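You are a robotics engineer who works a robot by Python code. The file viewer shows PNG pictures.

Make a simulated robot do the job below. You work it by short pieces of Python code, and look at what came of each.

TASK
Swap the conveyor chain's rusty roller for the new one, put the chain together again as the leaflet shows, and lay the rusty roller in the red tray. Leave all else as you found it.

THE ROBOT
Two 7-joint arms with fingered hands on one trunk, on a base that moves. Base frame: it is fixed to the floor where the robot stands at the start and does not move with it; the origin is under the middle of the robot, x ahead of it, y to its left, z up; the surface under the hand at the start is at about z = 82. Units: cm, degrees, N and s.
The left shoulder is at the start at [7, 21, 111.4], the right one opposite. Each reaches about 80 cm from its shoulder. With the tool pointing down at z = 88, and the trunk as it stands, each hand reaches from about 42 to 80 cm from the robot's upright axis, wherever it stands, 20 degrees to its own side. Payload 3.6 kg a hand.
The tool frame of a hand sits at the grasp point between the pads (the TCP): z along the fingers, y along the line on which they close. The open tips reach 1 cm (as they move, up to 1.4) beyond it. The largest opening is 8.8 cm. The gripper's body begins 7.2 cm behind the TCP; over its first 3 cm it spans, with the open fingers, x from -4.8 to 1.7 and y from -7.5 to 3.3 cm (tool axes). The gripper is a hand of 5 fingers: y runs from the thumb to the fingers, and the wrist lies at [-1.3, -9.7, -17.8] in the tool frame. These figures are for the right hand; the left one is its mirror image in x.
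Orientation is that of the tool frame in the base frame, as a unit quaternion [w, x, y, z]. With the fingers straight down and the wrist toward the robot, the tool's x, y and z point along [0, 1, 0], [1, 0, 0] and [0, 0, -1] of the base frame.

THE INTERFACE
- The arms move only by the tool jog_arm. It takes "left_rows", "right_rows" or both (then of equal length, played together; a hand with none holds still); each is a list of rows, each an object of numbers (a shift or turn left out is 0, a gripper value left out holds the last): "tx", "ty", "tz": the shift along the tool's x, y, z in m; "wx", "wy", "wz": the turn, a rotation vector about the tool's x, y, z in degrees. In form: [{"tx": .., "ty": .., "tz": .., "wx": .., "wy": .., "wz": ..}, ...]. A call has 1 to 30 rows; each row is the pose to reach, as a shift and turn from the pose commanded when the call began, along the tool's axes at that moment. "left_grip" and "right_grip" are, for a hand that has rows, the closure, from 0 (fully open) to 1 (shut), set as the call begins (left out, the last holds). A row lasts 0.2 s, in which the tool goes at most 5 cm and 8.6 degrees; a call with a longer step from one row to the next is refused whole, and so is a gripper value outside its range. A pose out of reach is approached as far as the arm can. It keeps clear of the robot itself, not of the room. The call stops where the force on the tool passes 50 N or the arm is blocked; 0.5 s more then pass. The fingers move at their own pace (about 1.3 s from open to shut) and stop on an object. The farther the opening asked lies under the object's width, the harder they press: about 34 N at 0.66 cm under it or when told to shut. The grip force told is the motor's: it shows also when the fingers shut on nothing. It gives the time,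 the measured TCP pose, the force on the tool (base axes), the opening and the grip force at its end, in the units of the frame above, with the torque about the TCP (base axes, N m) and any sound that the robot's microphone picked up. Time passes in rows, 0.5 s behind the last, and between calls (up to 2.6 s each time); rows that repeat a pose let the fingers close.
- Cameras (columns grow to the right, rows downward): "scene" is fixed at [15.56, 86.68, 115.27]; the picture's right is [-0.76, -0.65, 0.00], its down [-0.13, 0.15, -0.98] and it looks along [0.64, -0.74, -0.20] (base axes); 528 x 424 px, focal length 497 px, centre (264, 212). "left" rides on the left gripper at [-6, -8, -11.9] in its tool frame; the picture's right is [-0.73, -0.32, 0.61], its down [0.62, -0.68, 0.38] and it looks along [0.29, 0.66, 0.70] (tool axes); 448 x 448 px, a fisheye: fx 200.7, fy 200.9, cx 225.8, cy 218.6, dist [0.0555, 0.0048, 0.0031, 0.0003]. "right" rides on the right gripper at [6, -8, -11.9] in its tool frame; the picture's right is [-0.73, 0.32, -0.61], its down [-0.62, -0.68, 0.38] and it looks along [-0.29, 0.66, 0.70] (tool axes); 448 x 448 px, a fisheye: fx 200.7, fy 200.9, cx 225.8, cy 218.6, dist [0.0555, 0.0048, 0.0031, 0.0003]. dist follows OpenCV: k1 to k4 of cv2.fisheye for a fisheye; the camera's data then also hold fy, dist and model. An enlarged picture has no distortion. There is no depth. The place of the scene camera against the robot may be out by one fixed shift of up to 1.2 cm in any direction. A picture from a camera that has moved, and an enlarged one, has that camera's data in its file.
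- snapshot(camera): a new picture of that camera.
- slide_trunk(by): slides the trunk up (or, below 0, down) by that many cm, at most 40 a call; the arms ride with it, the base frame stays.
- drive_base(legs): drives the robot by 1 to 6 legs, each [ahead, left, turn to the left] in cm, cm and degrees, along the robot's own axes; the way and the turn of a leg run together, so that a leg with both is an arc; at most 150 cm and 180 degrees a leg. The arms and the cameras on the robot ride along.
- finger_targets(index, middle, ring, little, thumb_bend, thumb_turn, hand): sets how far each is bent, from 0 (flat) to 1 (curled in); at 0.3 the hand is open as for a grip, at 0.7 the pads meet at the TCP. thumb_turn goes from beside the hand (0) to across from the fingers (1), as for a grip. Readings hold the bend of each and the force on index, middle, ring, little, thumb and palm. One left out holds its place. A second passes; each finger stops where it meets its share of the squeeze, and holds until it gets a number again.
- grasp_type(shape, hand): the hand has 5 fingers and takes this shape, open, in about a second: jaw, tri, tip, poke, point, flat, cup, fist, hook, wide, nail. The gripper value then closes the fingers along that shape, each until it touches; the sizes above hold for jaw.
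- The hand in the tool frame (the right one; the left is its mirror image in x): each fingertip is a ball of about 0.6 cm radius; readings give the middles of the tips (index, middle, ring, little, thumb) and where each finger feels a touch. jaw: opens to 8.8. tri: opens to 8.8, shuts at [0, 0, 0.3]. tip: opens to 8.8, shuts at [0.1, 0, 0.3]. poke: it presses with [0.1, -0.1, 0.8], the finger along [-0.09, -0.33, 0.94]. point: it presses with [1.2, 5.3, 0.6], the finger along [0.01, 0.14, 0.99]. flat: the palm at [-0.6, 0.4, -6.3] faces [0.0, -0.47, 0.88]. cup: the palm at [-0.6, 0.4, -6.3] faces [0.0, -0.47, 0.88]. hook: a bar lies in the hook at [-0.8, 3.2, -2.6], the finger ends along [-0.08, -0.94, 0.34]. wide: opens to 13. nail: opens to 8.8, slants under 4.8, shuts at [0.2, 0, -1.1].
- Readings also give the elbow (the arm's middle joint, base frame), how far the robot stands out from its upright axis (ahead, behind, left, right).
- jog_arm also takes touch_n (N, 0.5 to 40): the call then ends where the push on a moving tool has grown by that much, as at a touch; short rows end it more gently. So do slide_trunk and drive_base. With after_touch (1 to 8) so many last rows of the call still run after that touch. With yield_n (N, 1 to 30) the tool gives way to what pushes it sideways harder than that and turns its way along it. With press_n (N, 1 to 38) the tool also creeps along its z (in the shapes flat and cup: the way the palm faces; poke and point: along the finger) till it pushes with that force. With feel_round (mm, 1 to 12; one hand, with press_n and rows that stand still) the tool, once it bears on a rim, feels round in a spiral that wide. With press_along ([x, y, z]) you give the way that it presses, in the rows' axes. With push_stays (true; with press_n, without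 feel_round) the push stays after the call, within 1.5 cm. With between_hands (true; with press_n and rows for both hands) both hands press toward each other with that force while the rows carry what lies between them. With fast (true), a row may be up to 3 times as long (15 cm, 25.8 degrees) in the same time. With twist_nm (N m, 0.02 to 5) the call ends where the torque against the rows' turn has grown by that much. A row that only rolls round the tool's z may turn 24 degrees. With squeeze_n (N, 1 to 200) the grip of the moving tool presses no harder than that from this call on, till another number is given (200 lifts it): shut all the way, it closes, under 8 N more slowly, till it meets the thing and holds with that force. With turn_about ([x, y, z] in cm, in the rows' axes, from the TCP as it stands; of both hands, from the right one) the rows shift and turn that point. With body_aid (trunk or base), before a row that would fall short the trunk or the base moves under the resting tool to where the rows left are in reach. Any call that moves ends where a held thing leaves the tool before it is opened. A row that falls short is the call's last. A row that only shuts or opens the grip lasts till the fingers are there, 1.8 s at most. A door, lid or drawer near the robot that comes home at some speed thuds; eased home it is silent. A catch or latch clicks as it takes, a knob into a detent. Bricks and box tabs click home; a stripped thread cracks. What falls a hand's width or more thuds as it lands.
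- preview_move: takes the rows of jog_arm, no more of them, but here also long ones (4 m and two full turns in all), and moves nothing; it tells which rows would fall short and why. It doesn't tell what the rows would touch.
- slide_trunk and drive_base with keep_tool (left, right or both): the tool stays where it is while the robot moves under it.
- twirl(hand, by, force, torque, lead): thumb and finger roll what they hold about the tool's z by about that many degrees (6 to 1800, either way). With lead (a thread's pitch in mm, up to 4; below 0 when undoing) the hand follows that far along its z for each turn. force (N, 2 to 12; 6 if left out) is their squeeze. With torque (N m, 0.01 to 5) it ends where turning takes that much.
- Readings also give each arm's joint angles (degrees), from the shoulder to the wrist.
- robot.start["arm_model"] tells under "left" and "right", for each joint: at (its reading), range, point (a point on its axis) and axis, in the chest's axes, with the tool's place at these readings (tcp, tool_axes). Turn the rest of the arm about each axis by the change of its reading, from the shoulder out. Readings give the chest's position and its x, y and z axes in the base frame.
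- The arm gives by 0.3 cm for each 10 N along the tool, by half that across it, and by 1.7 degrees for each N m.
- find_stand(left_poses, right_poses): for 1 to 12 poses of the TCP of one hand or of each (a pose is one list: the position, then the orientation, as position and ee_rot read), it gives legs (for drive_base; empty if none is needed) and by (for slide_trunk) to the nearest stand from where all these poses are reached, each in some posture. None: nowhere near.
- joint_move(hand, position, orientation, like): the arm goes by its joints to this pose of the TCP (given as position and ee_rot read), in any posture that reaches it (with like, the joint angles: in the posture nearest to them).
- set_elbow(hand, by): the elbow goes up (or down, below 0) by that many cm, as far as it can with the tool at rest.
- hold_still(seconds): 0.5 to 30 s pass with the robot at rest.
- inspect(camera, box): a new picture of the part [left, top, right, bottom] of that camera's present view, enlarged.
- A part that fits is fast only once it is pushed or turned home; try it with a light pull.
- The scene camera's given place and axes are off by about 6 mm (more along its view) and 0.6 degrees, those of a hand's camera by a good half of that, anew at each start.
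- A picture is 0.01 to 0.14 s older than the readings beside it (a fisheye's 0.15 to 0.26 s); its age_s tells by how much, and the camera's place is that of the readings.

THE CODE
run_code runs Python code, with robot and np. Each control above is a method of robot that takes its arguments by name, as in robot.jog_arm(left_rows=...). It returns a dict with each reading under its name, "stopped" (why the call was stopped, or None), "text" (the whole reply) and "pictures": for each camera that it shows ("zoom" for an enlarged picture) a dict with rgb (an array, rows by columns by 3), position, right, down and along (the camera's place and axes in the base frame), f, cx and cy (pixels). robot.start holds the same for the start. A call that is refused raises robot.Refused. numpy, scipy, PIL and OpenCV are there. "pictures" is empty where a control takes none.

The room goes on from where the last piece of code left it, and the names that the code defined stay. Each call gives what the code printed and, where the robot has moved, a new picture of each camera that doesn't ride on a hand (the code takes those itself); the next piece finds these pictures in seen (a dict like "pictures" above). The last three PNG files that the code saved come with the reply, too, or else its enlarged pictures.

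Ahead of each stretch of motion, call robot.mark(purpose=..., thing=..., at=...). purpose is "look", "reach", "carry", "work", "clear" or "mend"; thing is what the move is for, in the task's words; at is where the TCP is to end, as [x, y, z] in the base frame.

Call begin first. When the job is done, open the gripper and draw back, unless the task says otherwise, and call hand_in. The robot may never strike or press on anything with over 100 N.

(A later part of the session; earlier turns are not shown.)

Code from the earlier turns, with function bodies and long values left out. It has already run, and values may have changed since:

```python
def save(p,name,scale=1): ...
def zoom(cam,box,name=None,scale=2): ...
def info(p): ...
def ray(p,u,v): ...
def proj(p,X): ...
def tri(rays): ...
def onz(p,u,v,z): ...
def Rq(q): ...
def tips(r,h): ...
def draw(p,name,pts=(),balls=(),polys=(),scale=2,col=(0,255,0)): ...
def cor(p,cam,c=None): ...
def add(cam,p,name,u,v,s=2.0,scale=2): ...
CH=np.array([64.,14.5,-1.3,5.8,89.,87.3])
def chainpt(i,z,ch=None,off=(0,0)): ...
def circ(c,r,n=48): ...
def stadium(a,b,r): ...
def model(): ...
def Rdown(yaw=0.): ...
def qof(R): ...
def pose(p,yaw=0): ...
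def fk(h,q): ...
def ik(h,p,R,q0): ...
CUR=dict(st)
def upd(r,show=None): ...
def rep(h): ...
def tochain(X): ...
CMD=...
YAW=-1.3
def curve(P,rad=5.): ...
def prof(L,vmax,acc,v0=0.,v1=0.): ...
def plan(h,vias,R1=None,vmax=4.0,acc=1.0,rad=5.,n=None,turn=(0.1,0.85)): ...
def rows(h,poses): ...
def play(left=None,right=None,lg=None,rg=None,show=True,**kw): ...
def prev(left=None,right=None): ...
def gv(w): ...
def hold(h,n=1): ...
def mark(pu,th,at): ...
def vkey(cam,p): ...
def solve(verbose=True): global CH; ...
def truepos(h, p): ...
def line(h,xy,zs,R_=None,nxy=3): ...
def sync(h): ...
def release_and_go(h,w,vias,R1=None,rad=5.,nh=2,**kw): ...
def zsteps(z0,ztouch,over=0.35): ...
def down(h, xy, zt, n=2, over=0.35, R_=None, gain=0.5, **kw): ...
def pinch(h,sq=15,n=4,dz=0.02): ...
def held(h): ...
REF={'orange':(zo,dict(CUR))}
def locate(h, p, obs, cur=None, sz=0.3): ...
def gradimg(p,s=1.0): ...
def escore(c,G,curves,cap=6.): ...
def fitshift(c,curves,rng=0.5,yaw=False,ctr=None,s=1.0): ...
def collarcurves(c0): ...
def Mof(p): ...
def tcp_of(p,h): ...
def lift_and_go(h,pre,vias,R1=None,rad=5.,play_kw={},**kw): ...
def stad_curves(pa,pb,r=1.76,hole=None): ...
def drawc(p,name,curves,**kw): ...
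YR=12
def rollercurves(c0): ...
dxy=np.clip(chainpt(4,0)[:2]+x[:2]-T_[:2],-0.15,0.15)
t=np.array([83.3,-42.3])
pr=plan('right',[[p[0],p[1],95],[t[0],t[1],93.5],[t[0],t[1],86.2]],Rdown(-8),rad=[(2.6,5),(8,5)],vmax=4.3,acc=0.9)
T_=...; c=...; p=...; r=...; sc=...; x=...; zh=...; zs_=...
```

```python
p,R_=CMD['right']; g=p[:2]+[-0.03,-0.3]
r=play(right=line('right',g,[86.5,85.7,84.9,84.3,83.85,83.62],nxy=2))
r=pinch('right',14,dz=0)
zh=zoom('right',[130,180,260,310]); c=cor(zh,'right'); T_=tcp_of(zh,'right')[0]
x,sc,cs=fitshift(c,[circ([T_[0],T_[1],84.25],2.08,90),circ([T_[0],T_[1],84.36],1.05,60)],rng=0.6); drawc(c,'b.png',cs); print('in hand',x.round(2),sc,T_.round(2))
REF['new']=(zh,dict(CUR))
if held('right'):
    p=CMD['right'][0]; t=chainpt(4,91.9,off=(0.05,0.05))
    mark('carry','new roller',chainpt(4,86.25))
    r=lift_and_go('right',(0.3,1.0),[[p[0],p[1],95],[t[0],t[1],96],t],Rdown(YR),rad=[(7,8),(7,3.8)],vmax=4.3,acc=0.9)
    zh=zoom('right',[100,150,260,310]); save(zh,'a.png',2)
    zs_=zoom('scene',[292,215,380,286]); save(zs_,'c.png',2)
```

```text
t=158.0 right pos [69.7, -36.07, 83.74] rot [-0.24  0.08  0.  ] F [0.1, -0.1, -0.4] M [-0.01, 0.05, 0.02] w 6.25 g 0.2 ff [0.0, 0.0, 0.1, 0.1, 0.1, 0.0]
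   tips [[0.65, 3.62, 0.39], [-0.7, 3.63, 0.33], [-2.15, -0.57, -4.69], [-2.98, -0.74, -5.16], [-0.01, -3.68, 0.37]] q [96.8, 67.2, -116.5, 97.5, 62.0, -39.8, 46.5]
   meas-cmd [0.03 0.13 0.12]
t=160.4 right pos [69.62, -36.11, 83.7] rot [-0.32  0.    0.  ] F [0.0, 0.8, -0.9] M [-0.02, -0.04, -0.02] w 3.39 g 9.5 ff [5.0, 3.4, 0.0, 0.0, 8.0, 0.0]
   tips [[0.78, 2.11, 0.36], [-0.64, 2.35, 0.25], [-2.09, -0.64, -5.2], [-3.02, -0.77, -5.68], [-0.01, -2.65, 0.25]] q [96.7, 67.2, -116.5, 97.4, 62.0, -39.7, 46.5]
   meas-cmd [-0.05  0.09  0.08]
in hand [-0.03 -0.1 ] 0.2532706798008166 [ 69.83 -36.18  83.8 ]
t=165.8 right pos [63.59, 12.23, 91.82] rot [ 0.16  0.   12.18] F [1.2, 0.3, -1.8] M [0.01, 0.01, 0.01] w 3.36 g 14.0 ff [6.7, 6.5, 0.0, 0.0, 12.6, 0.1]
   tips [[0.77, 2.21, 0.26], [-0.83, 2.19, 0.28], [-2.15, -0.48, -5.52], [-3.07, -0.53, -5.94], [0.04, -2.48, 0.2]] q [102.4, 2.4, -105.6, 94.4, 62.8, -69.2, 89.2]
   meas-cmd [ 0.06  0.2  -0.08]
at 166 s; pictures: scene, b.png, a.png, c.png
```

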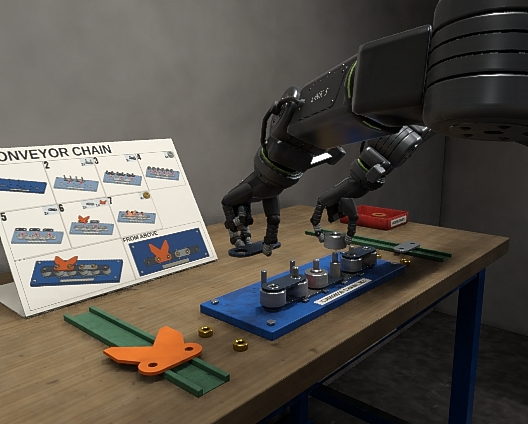

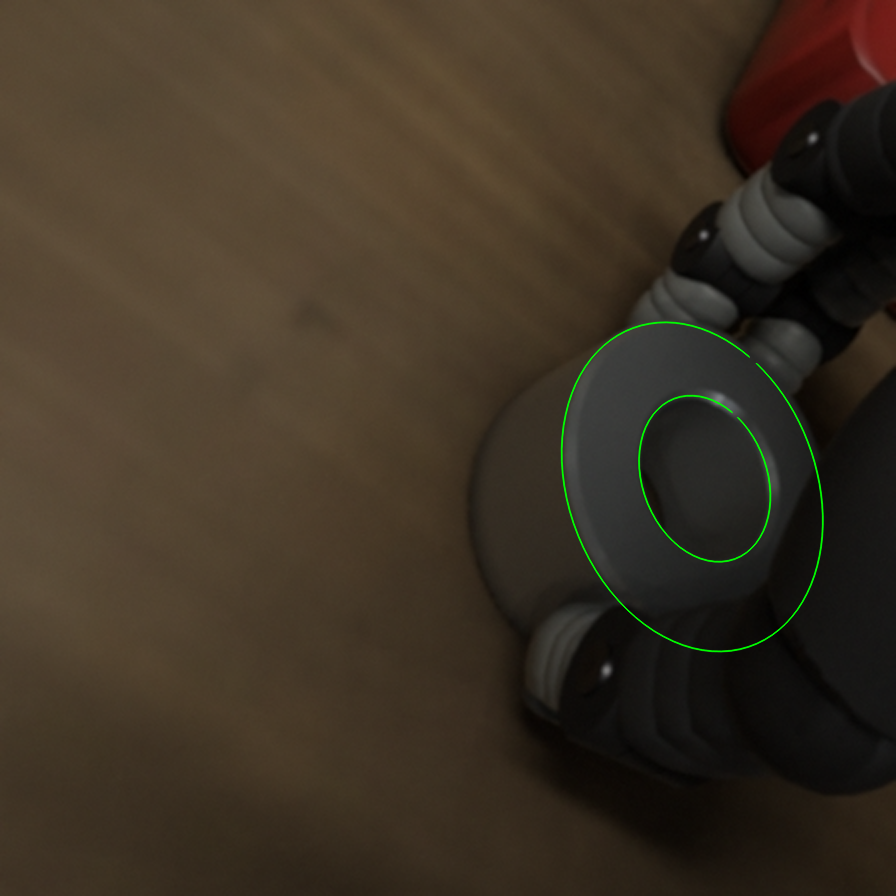

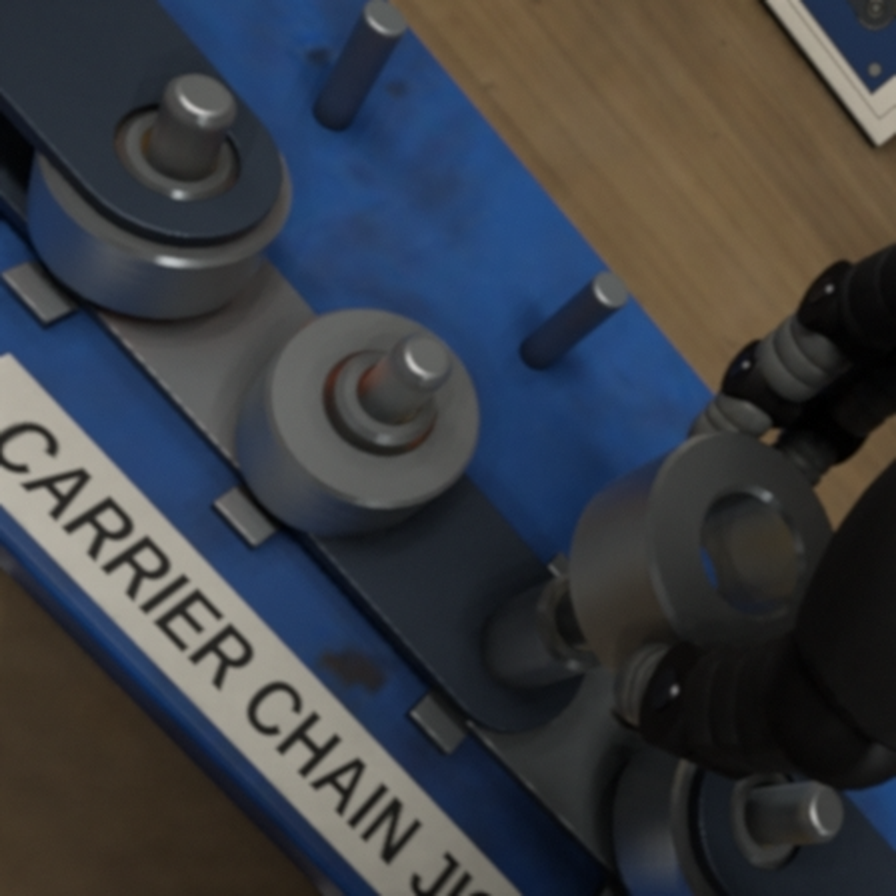

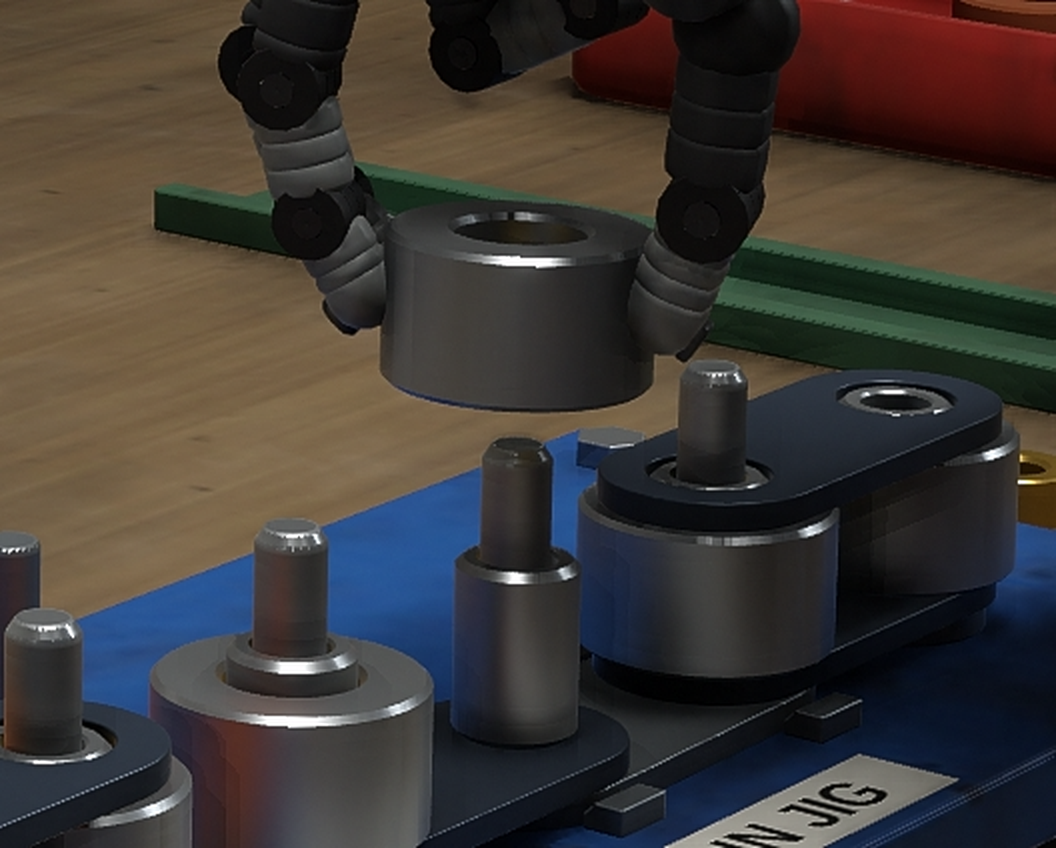

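```python
def zfix(p,h,ztrue):
    c=cor(p,h); T_,R_=tcp_of(p,h); c['position']=c['position']+[0,0,ztrue-T_[2]]; return c,np.array([T_[0],T_[1],ztrue])
T_=tcp_of(zh,'right')[0]; print(T_,CUR['right_position'],CMD['right'][0])
zt=np.mean([T_[2],CUR['right_position'][2],CMD['right'][0][2]-0.08])
c,T_=zfix(zh,'right',zt)
ztop=zt+0.66
x,sc,cs=fitshift(c,[circ([T_[0],T_[1],ztop-0.11],2.08,90),circ([T_[0],T_[1],ztop],1.05,60)],rng=0.4); print('in hand',x.round(2),sc)
x3,sc3,cs3=fitshift(c,[circ(chainpt(3,CH[4]),0.37,30),circ(chainpt(3,86.85),2.08,90)],rng=0.4); print('r3',x3.round(2),sc3)
x4,sc4,cs4=fitshift(c,[circ(chainpt(4,84.6),0.93,60)],rng=0.4); print('bush4',x4.round(2),sc4)
x5,sc5,cs5=fitshift(c,[circ(chainpt(5,CH[4]),0.37,30)],rng=0.4); print('p5',x5.round(2),sc5)
drawc(c,'a.png',cs+cs3+cs4+cs5)
print('target-held',(chainpt(4,0)[:2]+x3-T_[:2]-x).round(2),(chainpt(4,0)[:2]+x4-T_[:2]-x).round(2),(chainpt(4,0)[:2]+x5-T_[:2]-x).round(2))
zl_=zoom('left',[370,95,440,165]); save(zl_,'b.png',2)
```

```text
[63.56232967 12.16254047 91.94176625] [63.59, 12.23, 91.82] [63.53343385 12.03084405 91.9       ]
in hand [-0.08 -0.23] 0.1902370580060636
r3 [0.02 0.02] 0.49111788760459935
bush4 [ 0.02 -0.07] 0.16535858260822586
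p5 [-0.13  0.23] 0.44986671404883605
target-held [0.02 0.07] [ 0.01 -0.02] [-0.13  0.28]
at 166 s; pictures: a.png, b.png
```

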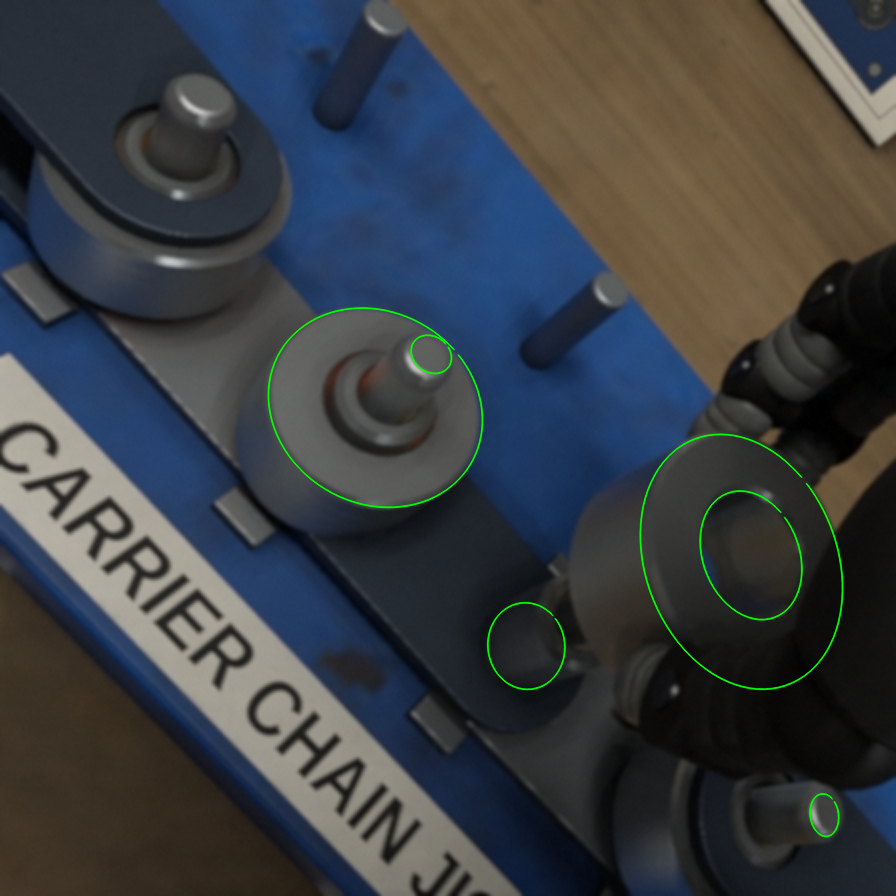

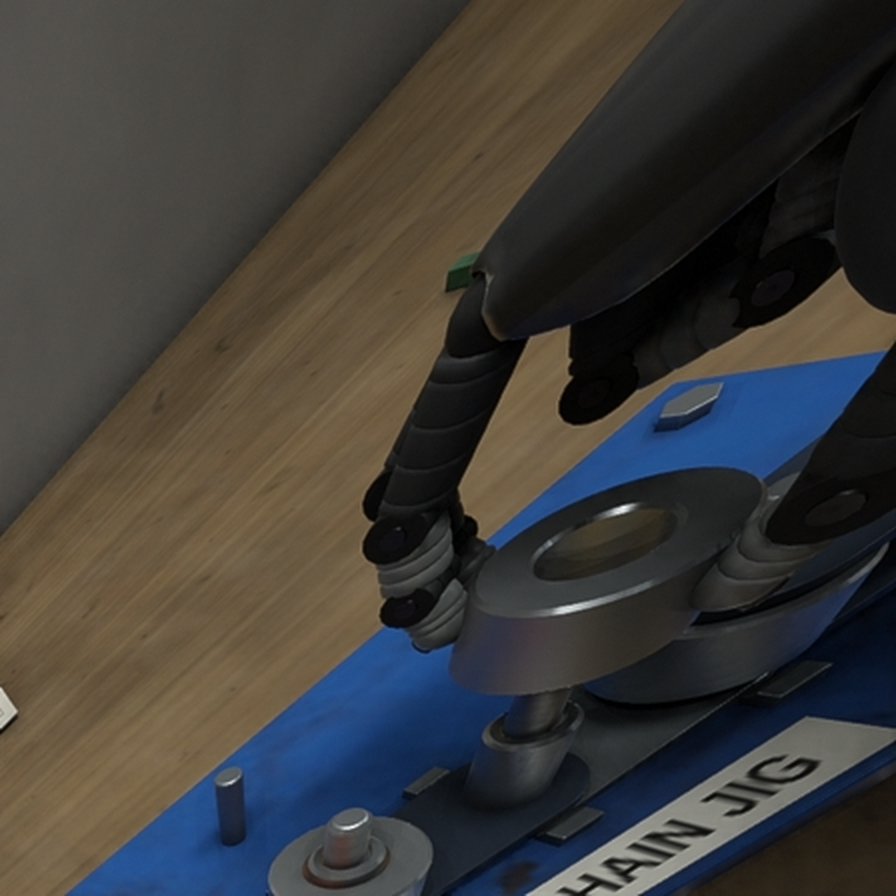

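```python
p,R_=CMD['right']
zs=[91.4,90.9,90.4,89.95,89.6,89.35,89.15,88.95,88.7,88.35,87.9,87.45,87.0,86.7,86.5,86.4,86.3,86.2,86.1,86.0,85.9]
r=play(right=line('right',p[:2]+[0,0.04],zs),touch_n=5)
zh=zoom('right',[130,180,260,310]); save(zh,'a.png',2)
zs_=zoom('scene',[298,232,378,296]); save(zs_,'b.png',2)
```

```text
STOPPED: stopped in row 21 (right hand): the force on the tool changed by as much as was asked; the commanded pose now lies on the row's line, as far along as the tool got
  resync right wanted [63.53 12.07 85.9 ]
t=170.6 right pos [63.62, 12.05, 86.16] rot [-0.16  0.   12.18] F [-0.8, -0.6, 0.5] M [0.01, 0.03, -0.03] w 3.4 g 13.6 ff [6.2, 6.8, 0.0, 0.0, 13.2, 0.0]
   tips [[0.77, 2.21, 0.26], [-0.66, 2.22, 0.19], [-2.15, -0.48, -5.52], [-3.07, -0.53, -5.94], [0.04, -2.48, 0.2]] q [97.4, 0.8, -110.1, 92.8, 56.8, -66.5, 92.7]
   meas-cmd [ 0.09 -0.02  0.  ]
at 171 s; pictures: scene, a.png, b.png
```

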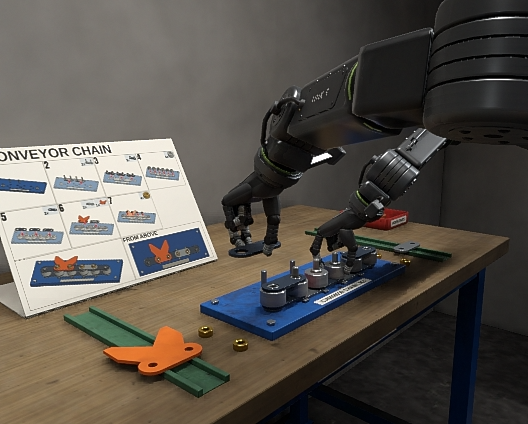

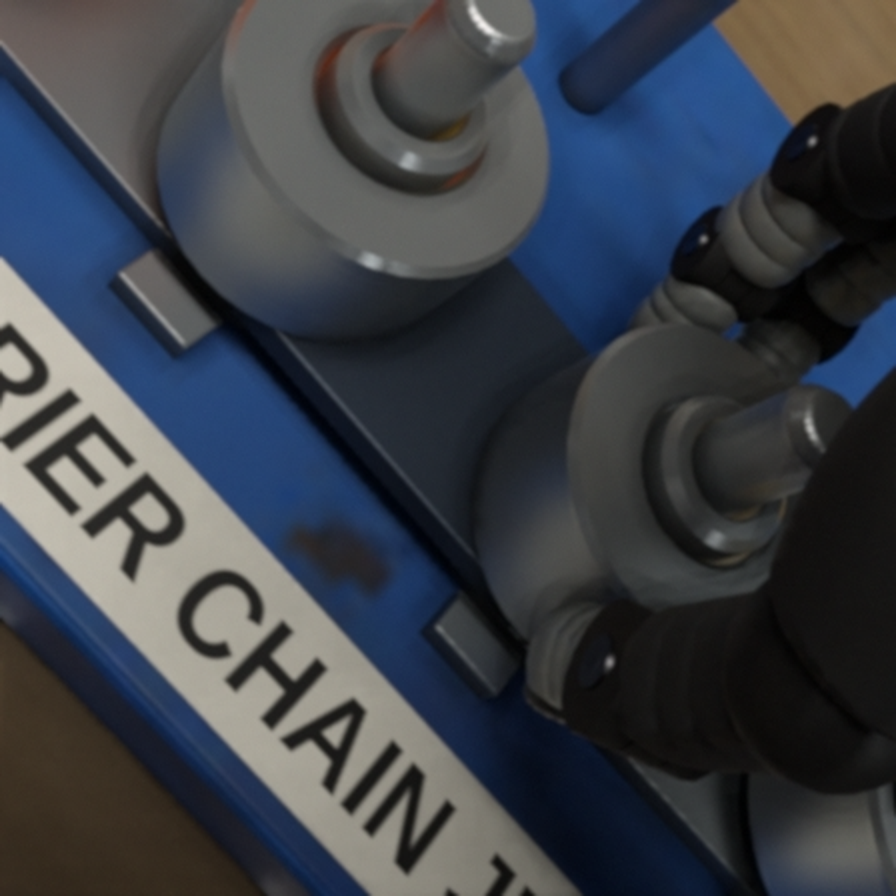

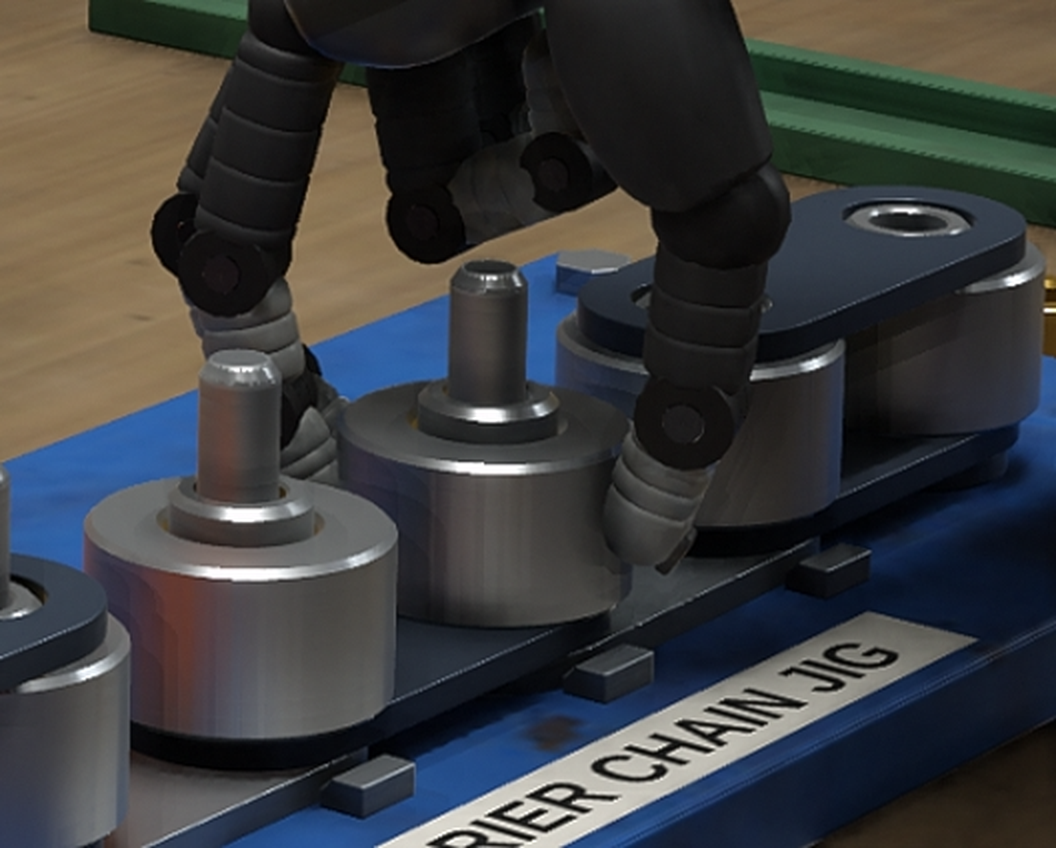

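```python
p,R_=CMD['right']
mark('clear','new roller',[p[0],p[1],92])
r=play(right=[(p,R_)]*2+[(p+[0,0,d],R_) for d in (0.6,2.0,3.9,5.8)],rg=gv(5.6),show=False)
tg=np.array([64.05,-19.97,86.3]); ti=np.array([63.54,14.76,90.5])
pr=plan('right',[[p[0],p[1],95],[tg[0],tg[1],93],tg],Rdown(YAW),rad=[(2.5,5),(7,5)],turn=(0.2,0.9))
pl=hold('left',2)+plan('left',[[ti[0],ti[1],95],ti],Rdown(YAW),rad=[(7,4)],vmax=3.2,acc=0.8)
print(len(pr),len(pl)); prev(left=pl,right=pr)
print([round(a[0][1]-b[0][1]) for a,b in zip(pl,pr)])
mark('carry','middle inner plate',[63.54,14.76,87.55])
r=play(left=pl,right=pr)
zh=zoom('left',[178,160,328,310]); save(zh,'a.png',2)
zs_=zoom('scene',[288,222,368,286]); save(zs_,'b.png',2)
```

```text
15 15
15 every row is in reach
left fingertips at the last pose, as now bent (base frame): [[65.5, 14.2, 90.1], [65.6, 15.7, 90.1], [63.2, 17.1, 95.9], [63.1, 18.1, 96.4], [61.3, 15.0, 90.1]]
right fingertips at the last pose, as now bent (base frame): [[67.5, -19.2, 86.0], [67.5, -20.7, 86.0], [63.5, -22.0, 90.9], [63.4, -23.0, 91.5], [60.5, -19.9, 86.1]]
[24, 24, 26, 28, 30, 31, 32, 33, 34, 35, 35, 35, 35, 35, 35]
t=177.3 left pos [63.58, 14.93, 90.36] rot [-0.08  0.08 -1.13] F [0.1, 0.4, -1.0] M [-0.03, 0.05, 0.01] w 2.79 g 14.3 ff [7.1, 6.6, 0.0, 0.0, 13.8, 0.1]
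   tips [[-0.69, 2.03, 0.37], [0.82, 2.0, 0.32], [2.08, -0.42, -5.52], [3.15, -0.55, -6.0], [0.04, -2.34, 0.22]] q [-54.5, 141.8, 42.4, 122.9, 57.2, -51.1, 95.9]
   meas-cmd [ 0.04  0.17 -0.14]
t=177.3 right pos [63.99, -19.98, 86.41] rot [ 0.    0.   -0.97] F [-0.1, -0.7, 0.2] M [0.0, 0.0, 0.01] w 5.63 g 0.1 ff [0.0, 0.0, 0.1, 0.0, 0.1, 0.0]
   tips [[0.8, 3.36, 0.33], [-0.72, 3.43, 0.29], [-2.1, -0.61, -4.58], [-3.13, -0.65, -5.2], [0.0, -3.57, 0.17]] q [104.2, 54.7, -119.8, 121.4, 48.1, -60.0, 83.1]
   meas-cmd [-0.06 -0.01  0.11]
at 177 s; pictures: scene, a.png, b.png
```

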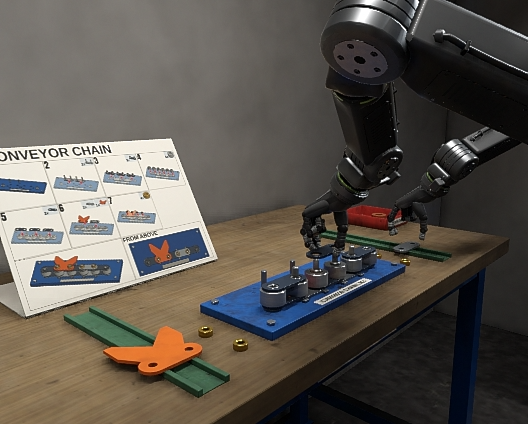

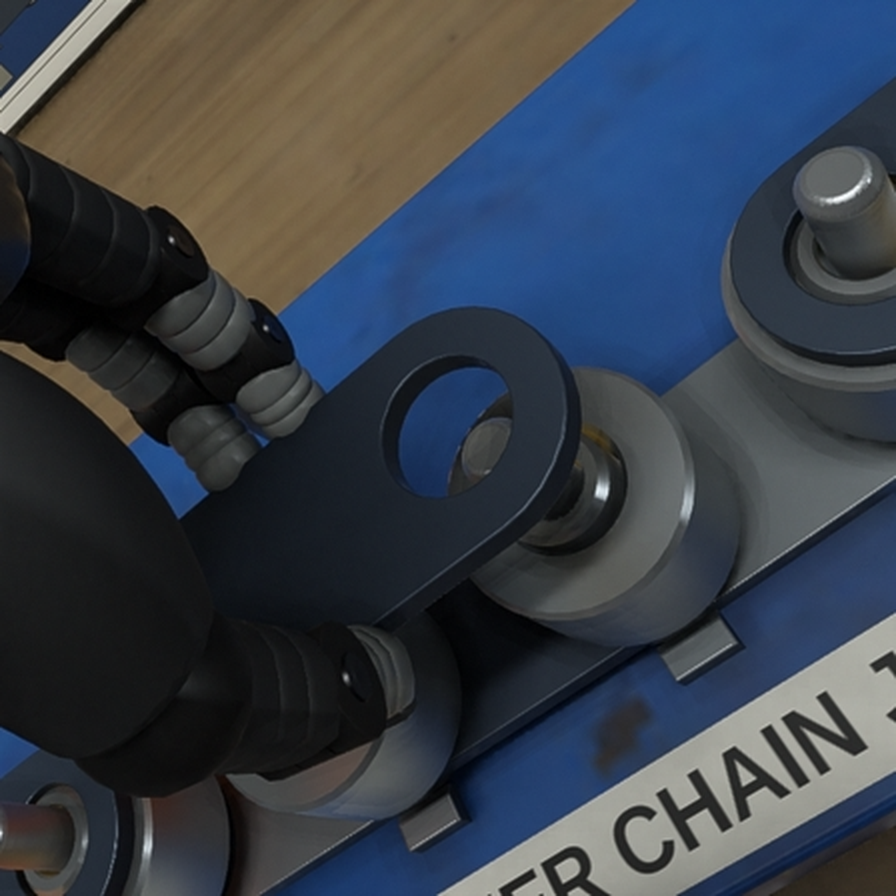

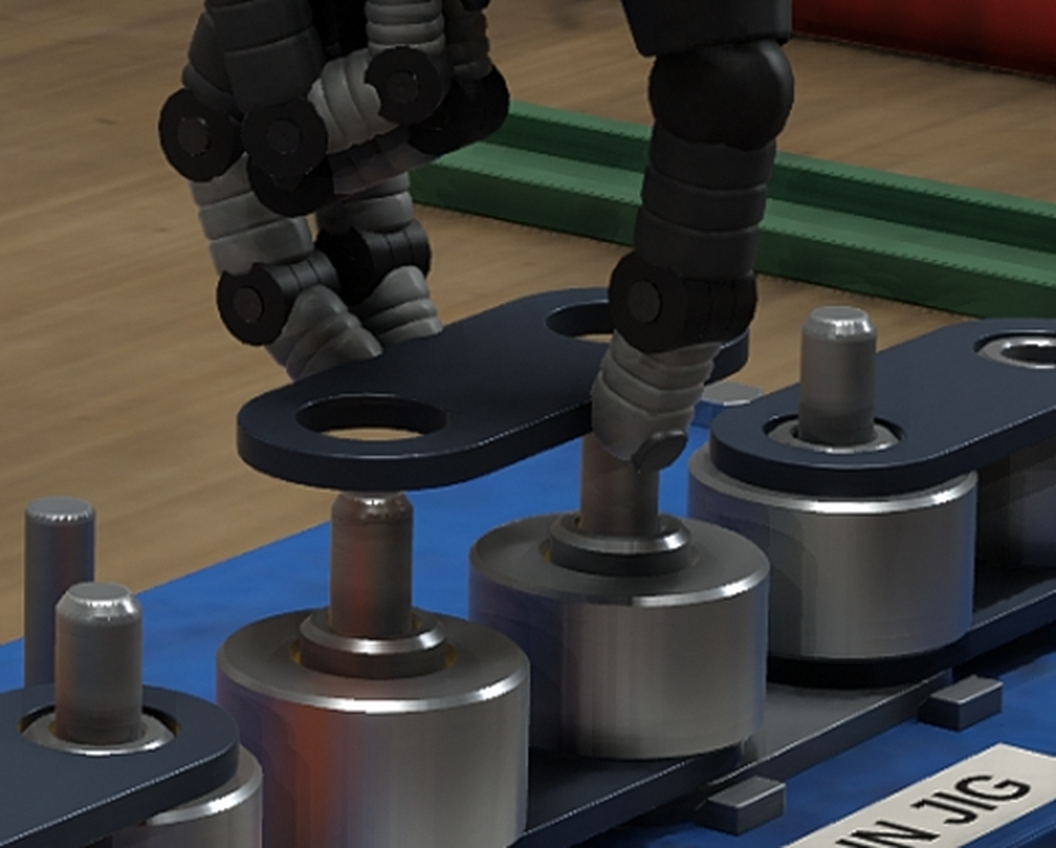

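```python
T_=tcp_of(zh,'left')[0]; zt=np.mean([T_[2],CUR['left_position'][2],CMD['left'][0][2]]); c,T_=zfix(zh,'left',zt); print(T_)
zp=zt+0.0
ctr=np.array([T_[0],T_[1],zp]); ey=(chainpt(3,0)-chainpt(4,0))/2
xh,sc,cs=fitshift(c,stad_curves(ctr+ey,ctr-ey,hole=1.0),yaw=True,ctr=ctr,rng=0.3); print('in hand',xh.round(2),sc)
x4,sc4,cs4=fitshift(c,[circ(chainpt(4,CH[4]),0.37,30)],rng=0.3); print('p4',x4.round(2),sc4)
x5,sc5,cs5=fitshift(c,[circ(chainpt(5,CH[4]),0.37,30)],rng=0.3); print('p5',x5.round(2),sc5)
drawc(c,'a.png',cs+cs4+cs5)
print('target-held',(chainpt(3.5,0)[:2]+x4-T_[:2]-xh[:2]).round(2),(chainpt(3.5,0)[:2]+x5-T_[:2]-xh[:2]).round(2))
```

```text
[63.57396592 14.99650283 90.48238158]
in hand [-0.2   0.05  0.83] 0.29583715440031577
p4 [-0.07  0.18] 0.37058416332983496
p5 [0.   0.08] 0.5272011897054141
target-held [0.1  0.01] [ 0.17 -0.09]
at 177 s; pictures: a.png
```

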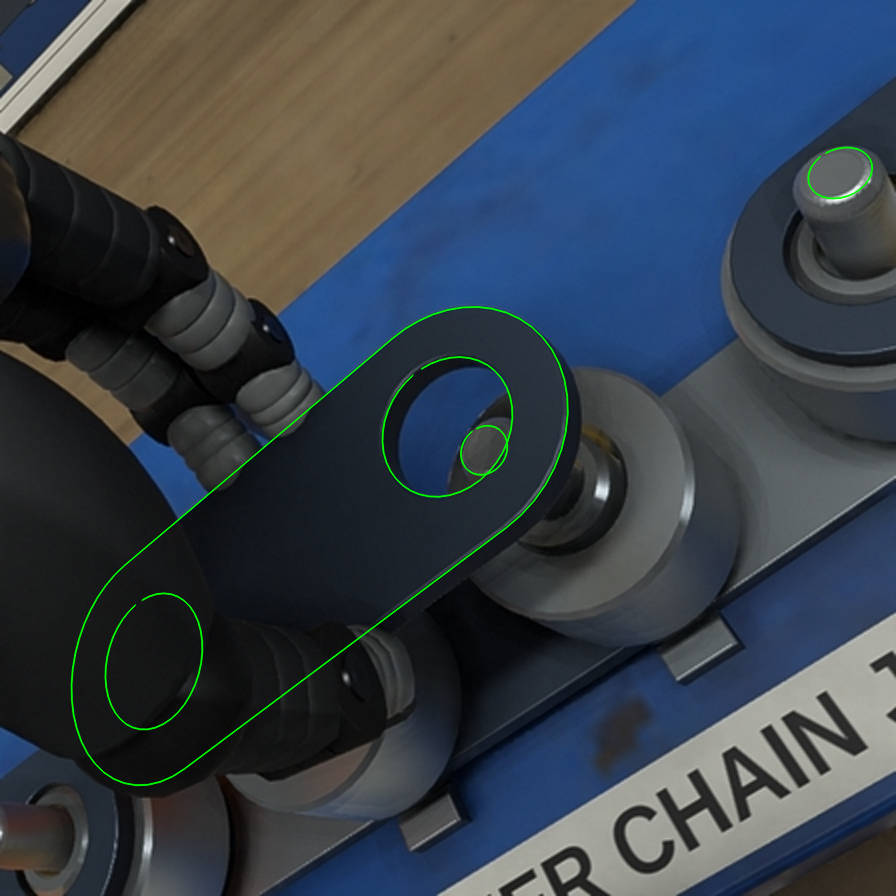

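```python
p,R_=CMD['left']
zs=[90.0,89.5,89.0,88.6,88.3,88.15,88.0,87.88,87.76,87.65,87.55,87.45,87.35,87.25,87.15]
r=play(left=line('left',p[:2]+[0.05,-0.03],zs),touch_n=5)
zh=zoom('left',[178,160,328,310]); save(zh,'a.png',2)
zs_=zoom('scene',[288,230,368,294]); save(zs_,'b.png',2)
```

```text
STOPPED: stopped in row 11 (left hand): the force on the tool changed by as much as was asked; the commanded pose now lies on the row's line, as far along as the tool got
  resync left wanted [63.59 14.73 87.15]
t=180.0 left pos [63.6, 14.99, 87.98] rot [ 0.16  0.   -1.3 ] F [0.5, -1.4, 0.9] M [-0.03, -0.03, 0.04] w 2.82 g 13.8 ff [7.4, 6.7, 0.0, 0.0, 14.1, 0.0]
   tips [[-0.59, 2.02, 0.28], [0.82, 2.0, 0.32], [2.08, -0.42, -5.52], [3.15, -0.55, -6.0], [0.09, -2.34, 0.14]] q [-58.5, 142.4, 41.8, 122.1, 52.1, -50.9, 99.2]
   meas-cmd [0.01 0.26 0.  ]
at 180 s; pictures: scene, a.png, b.png
```

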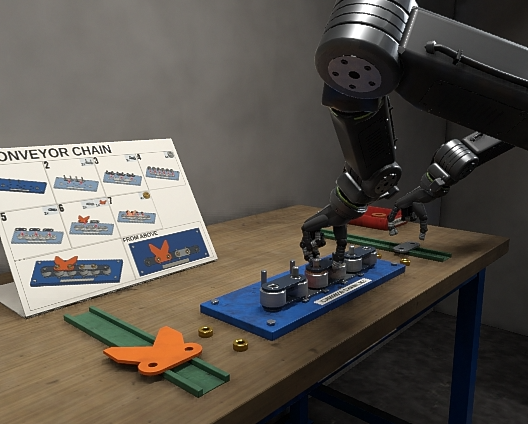

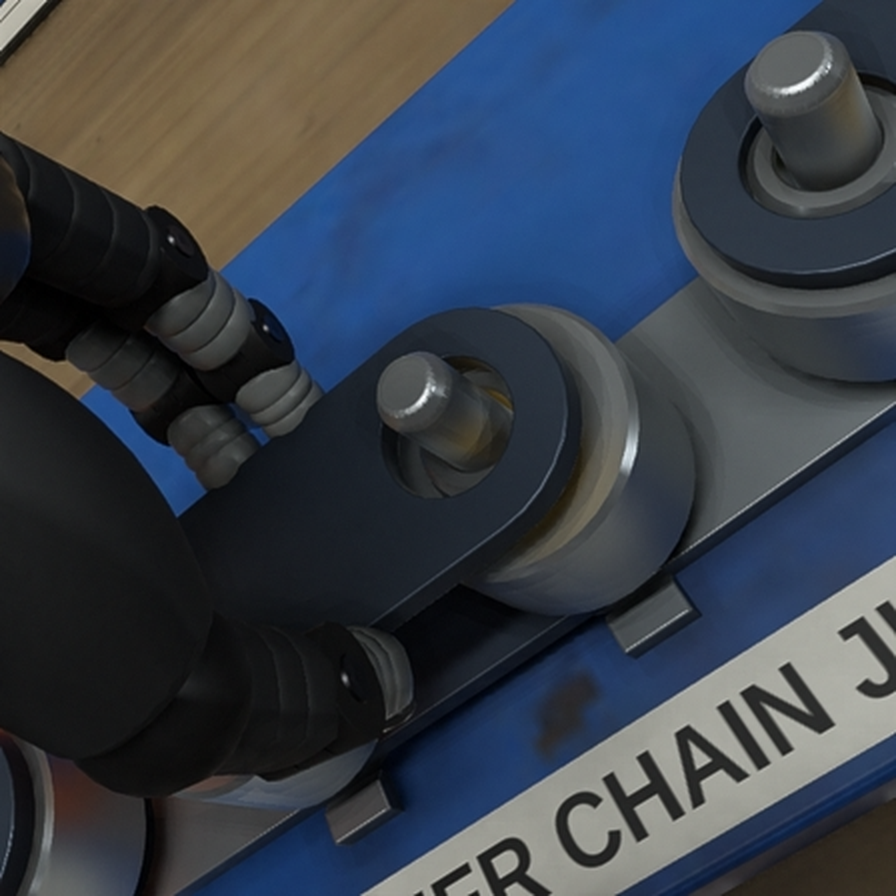

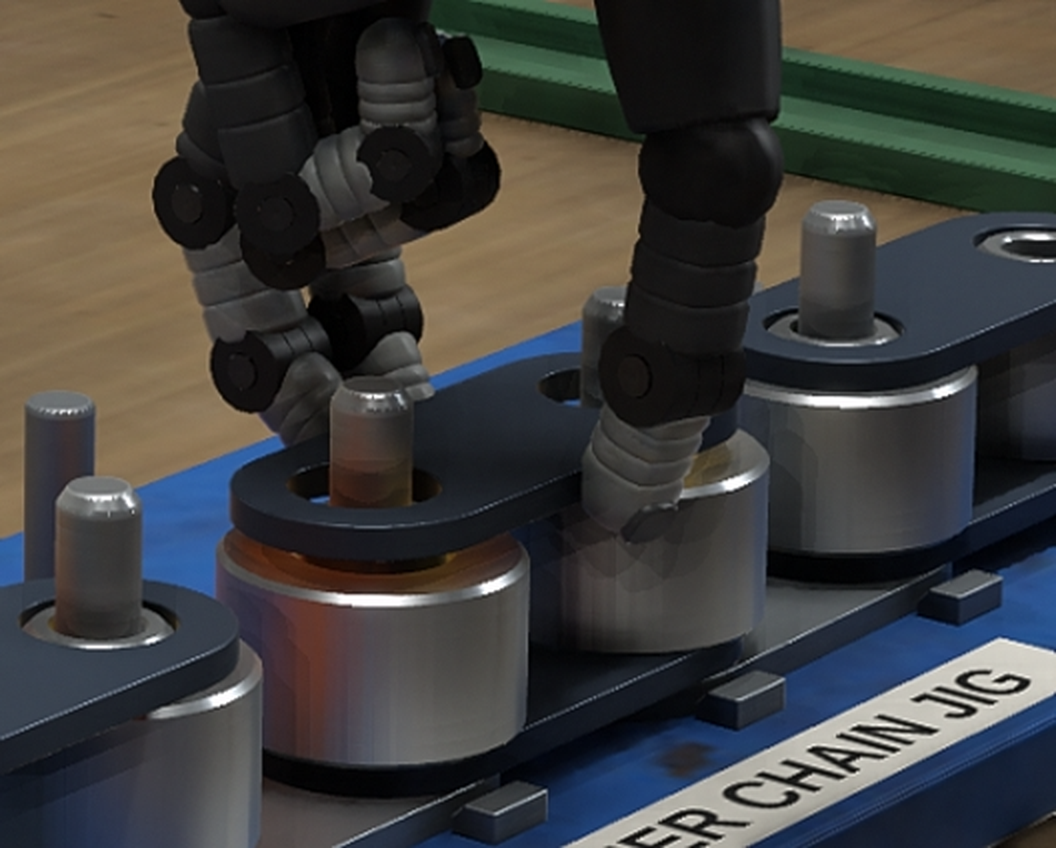

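```python
p,R_=CMD['left']
pl=[(p+[0,-0.1,0.02],R_),(p+[0,-0.2,0.0],R_)]+[(p+[0,-0.2,-d],R_) for d in (0.08,0.18,0.28,0.38,0.48,0.58,0.68,0.78)]
r=play(left=pl,touch_n=6)
zh=zoom('left',[178,160,328,310]); save(zh,'a.png',2)
zs_=zoom('scene',[288,230,368,294]); save(zs_,'b.png',2)
```

```text
STOPPED: stopped in row 10 (left hand): the force on the tool changed by as much as was asked; the commanded pose now lies on the row's line, as far along as the tool got
  resync left wanted [63.59 14.53 87.2 ]
t=182.8 left pos [63.59, 14.82, 87.39] rot [ 0.16  0.   -1.3 ] F [0.5, 0.3, 0.9] M [-0.01, -0.03, 0.0] w 2.85 g 14.4 ff [7.5, 7.6, 0.0, 0.0, 14.6, 0.0]
   tips [[-0.72, 1.96, 0.28], [0.71, 2.0, 0.3], [2.08, -0.42, -5.52], [3.15, -0.55, -6.0], [-0.02, -2.35, 0.27]] q [-59.3, 142.8, 41.8, 121.9, 51.2, -51.0, 100.0]
   meas-cmd [0.   0.29 0.  ]
at 183 s; pictures: scene, a.png, b.png
```

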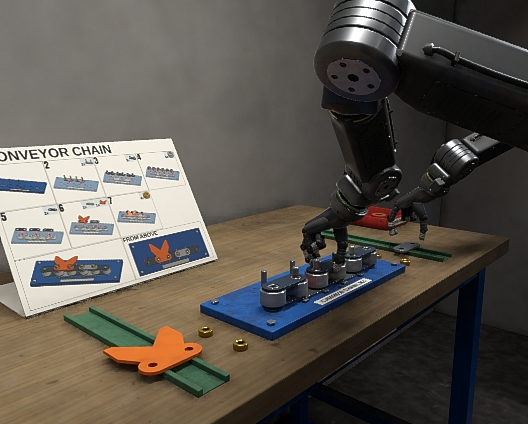

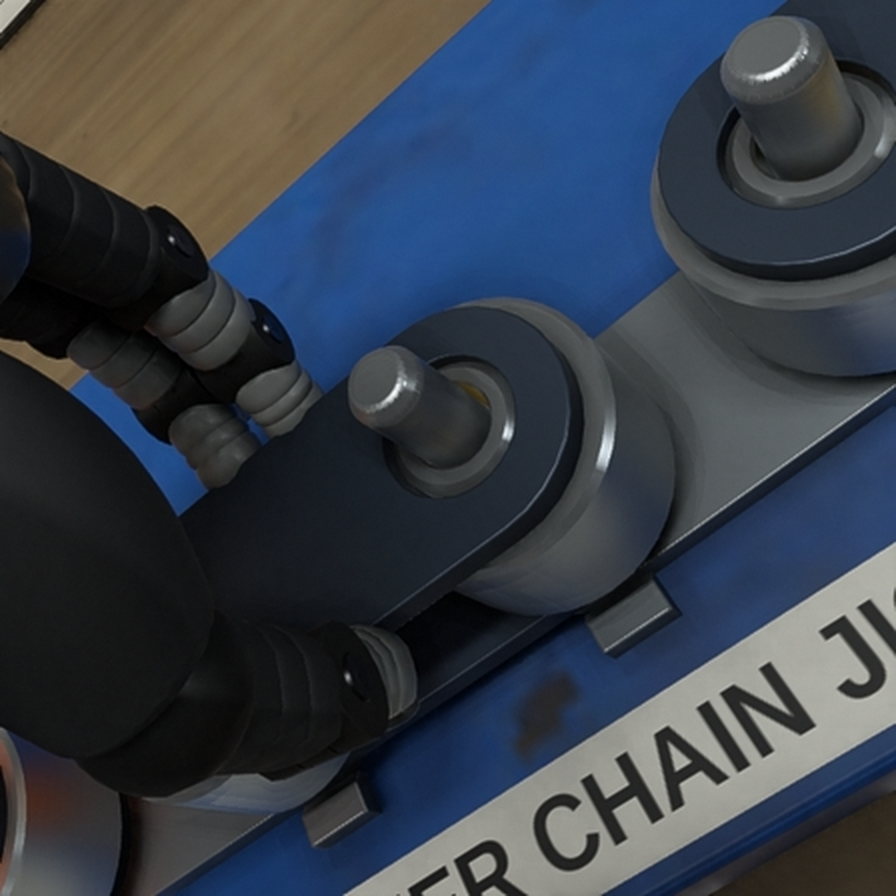

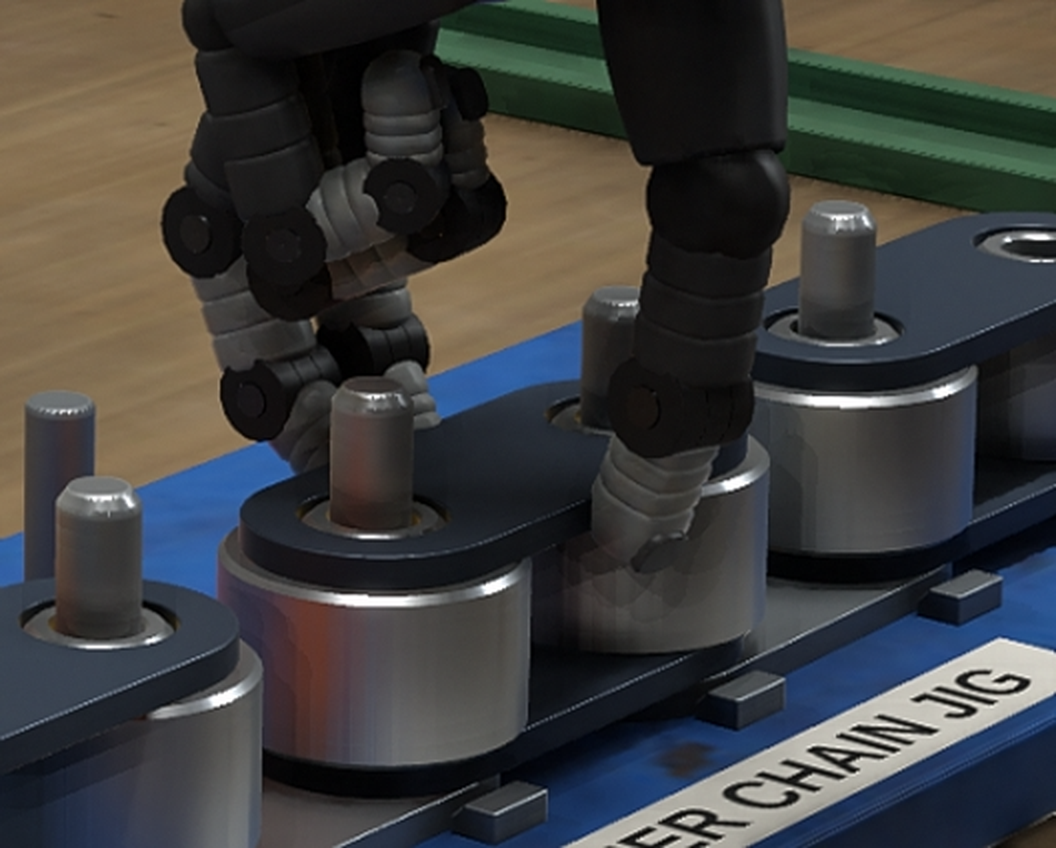

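```python
CMD['left'][0]=np.array([63.59,14.75,87.48])
zr_=zoom('right',[120,160,270,310]); T_=tcp_of(zr_,'right')[0]; zt=np.mean([T_[2],CUR['right_position'][2],86.35]); c,T_=zfix(zr_,'right',zt); print(T_)
ey=(chainpt(3,0)-chainpt(4,0))/2; ctr=np.array([T_[0],T_[1],83.5])
xg,sc,cs=fitshift(c,stad_curves(ctr+ey,ctr-ey,hole=0.62),yaw=True,ctr=ctr,rng=0.5); print('grey-TCP',xg.round(2),sc); drawc(c,'a.png',cs)
# the same fit at the first grip, for comparison
z0,cu=REF['grey']; c0,T0=zfix(z0,'right',88.1); ctr0=np.array([T0[0],T0[1],88.07])
x0,sc,cs=fitshift(c0,stad_curves(ctr0+ey,ctr0-ey),yaw=True,ctr=ctr0,rng=0.3); print('first grip',x0.round(2),sc); drawc(c0,'b.png',cs)
```

```text
[ 64.07142394 -20.02860621  86.40955945]
grey-TCP [-0.08  0.04  0.5 ] 0.4296562343101216
first grip [-0.14  0.08  1.66] 0.3241238470422164
at 183 s; pictures: a.png, b.png
```

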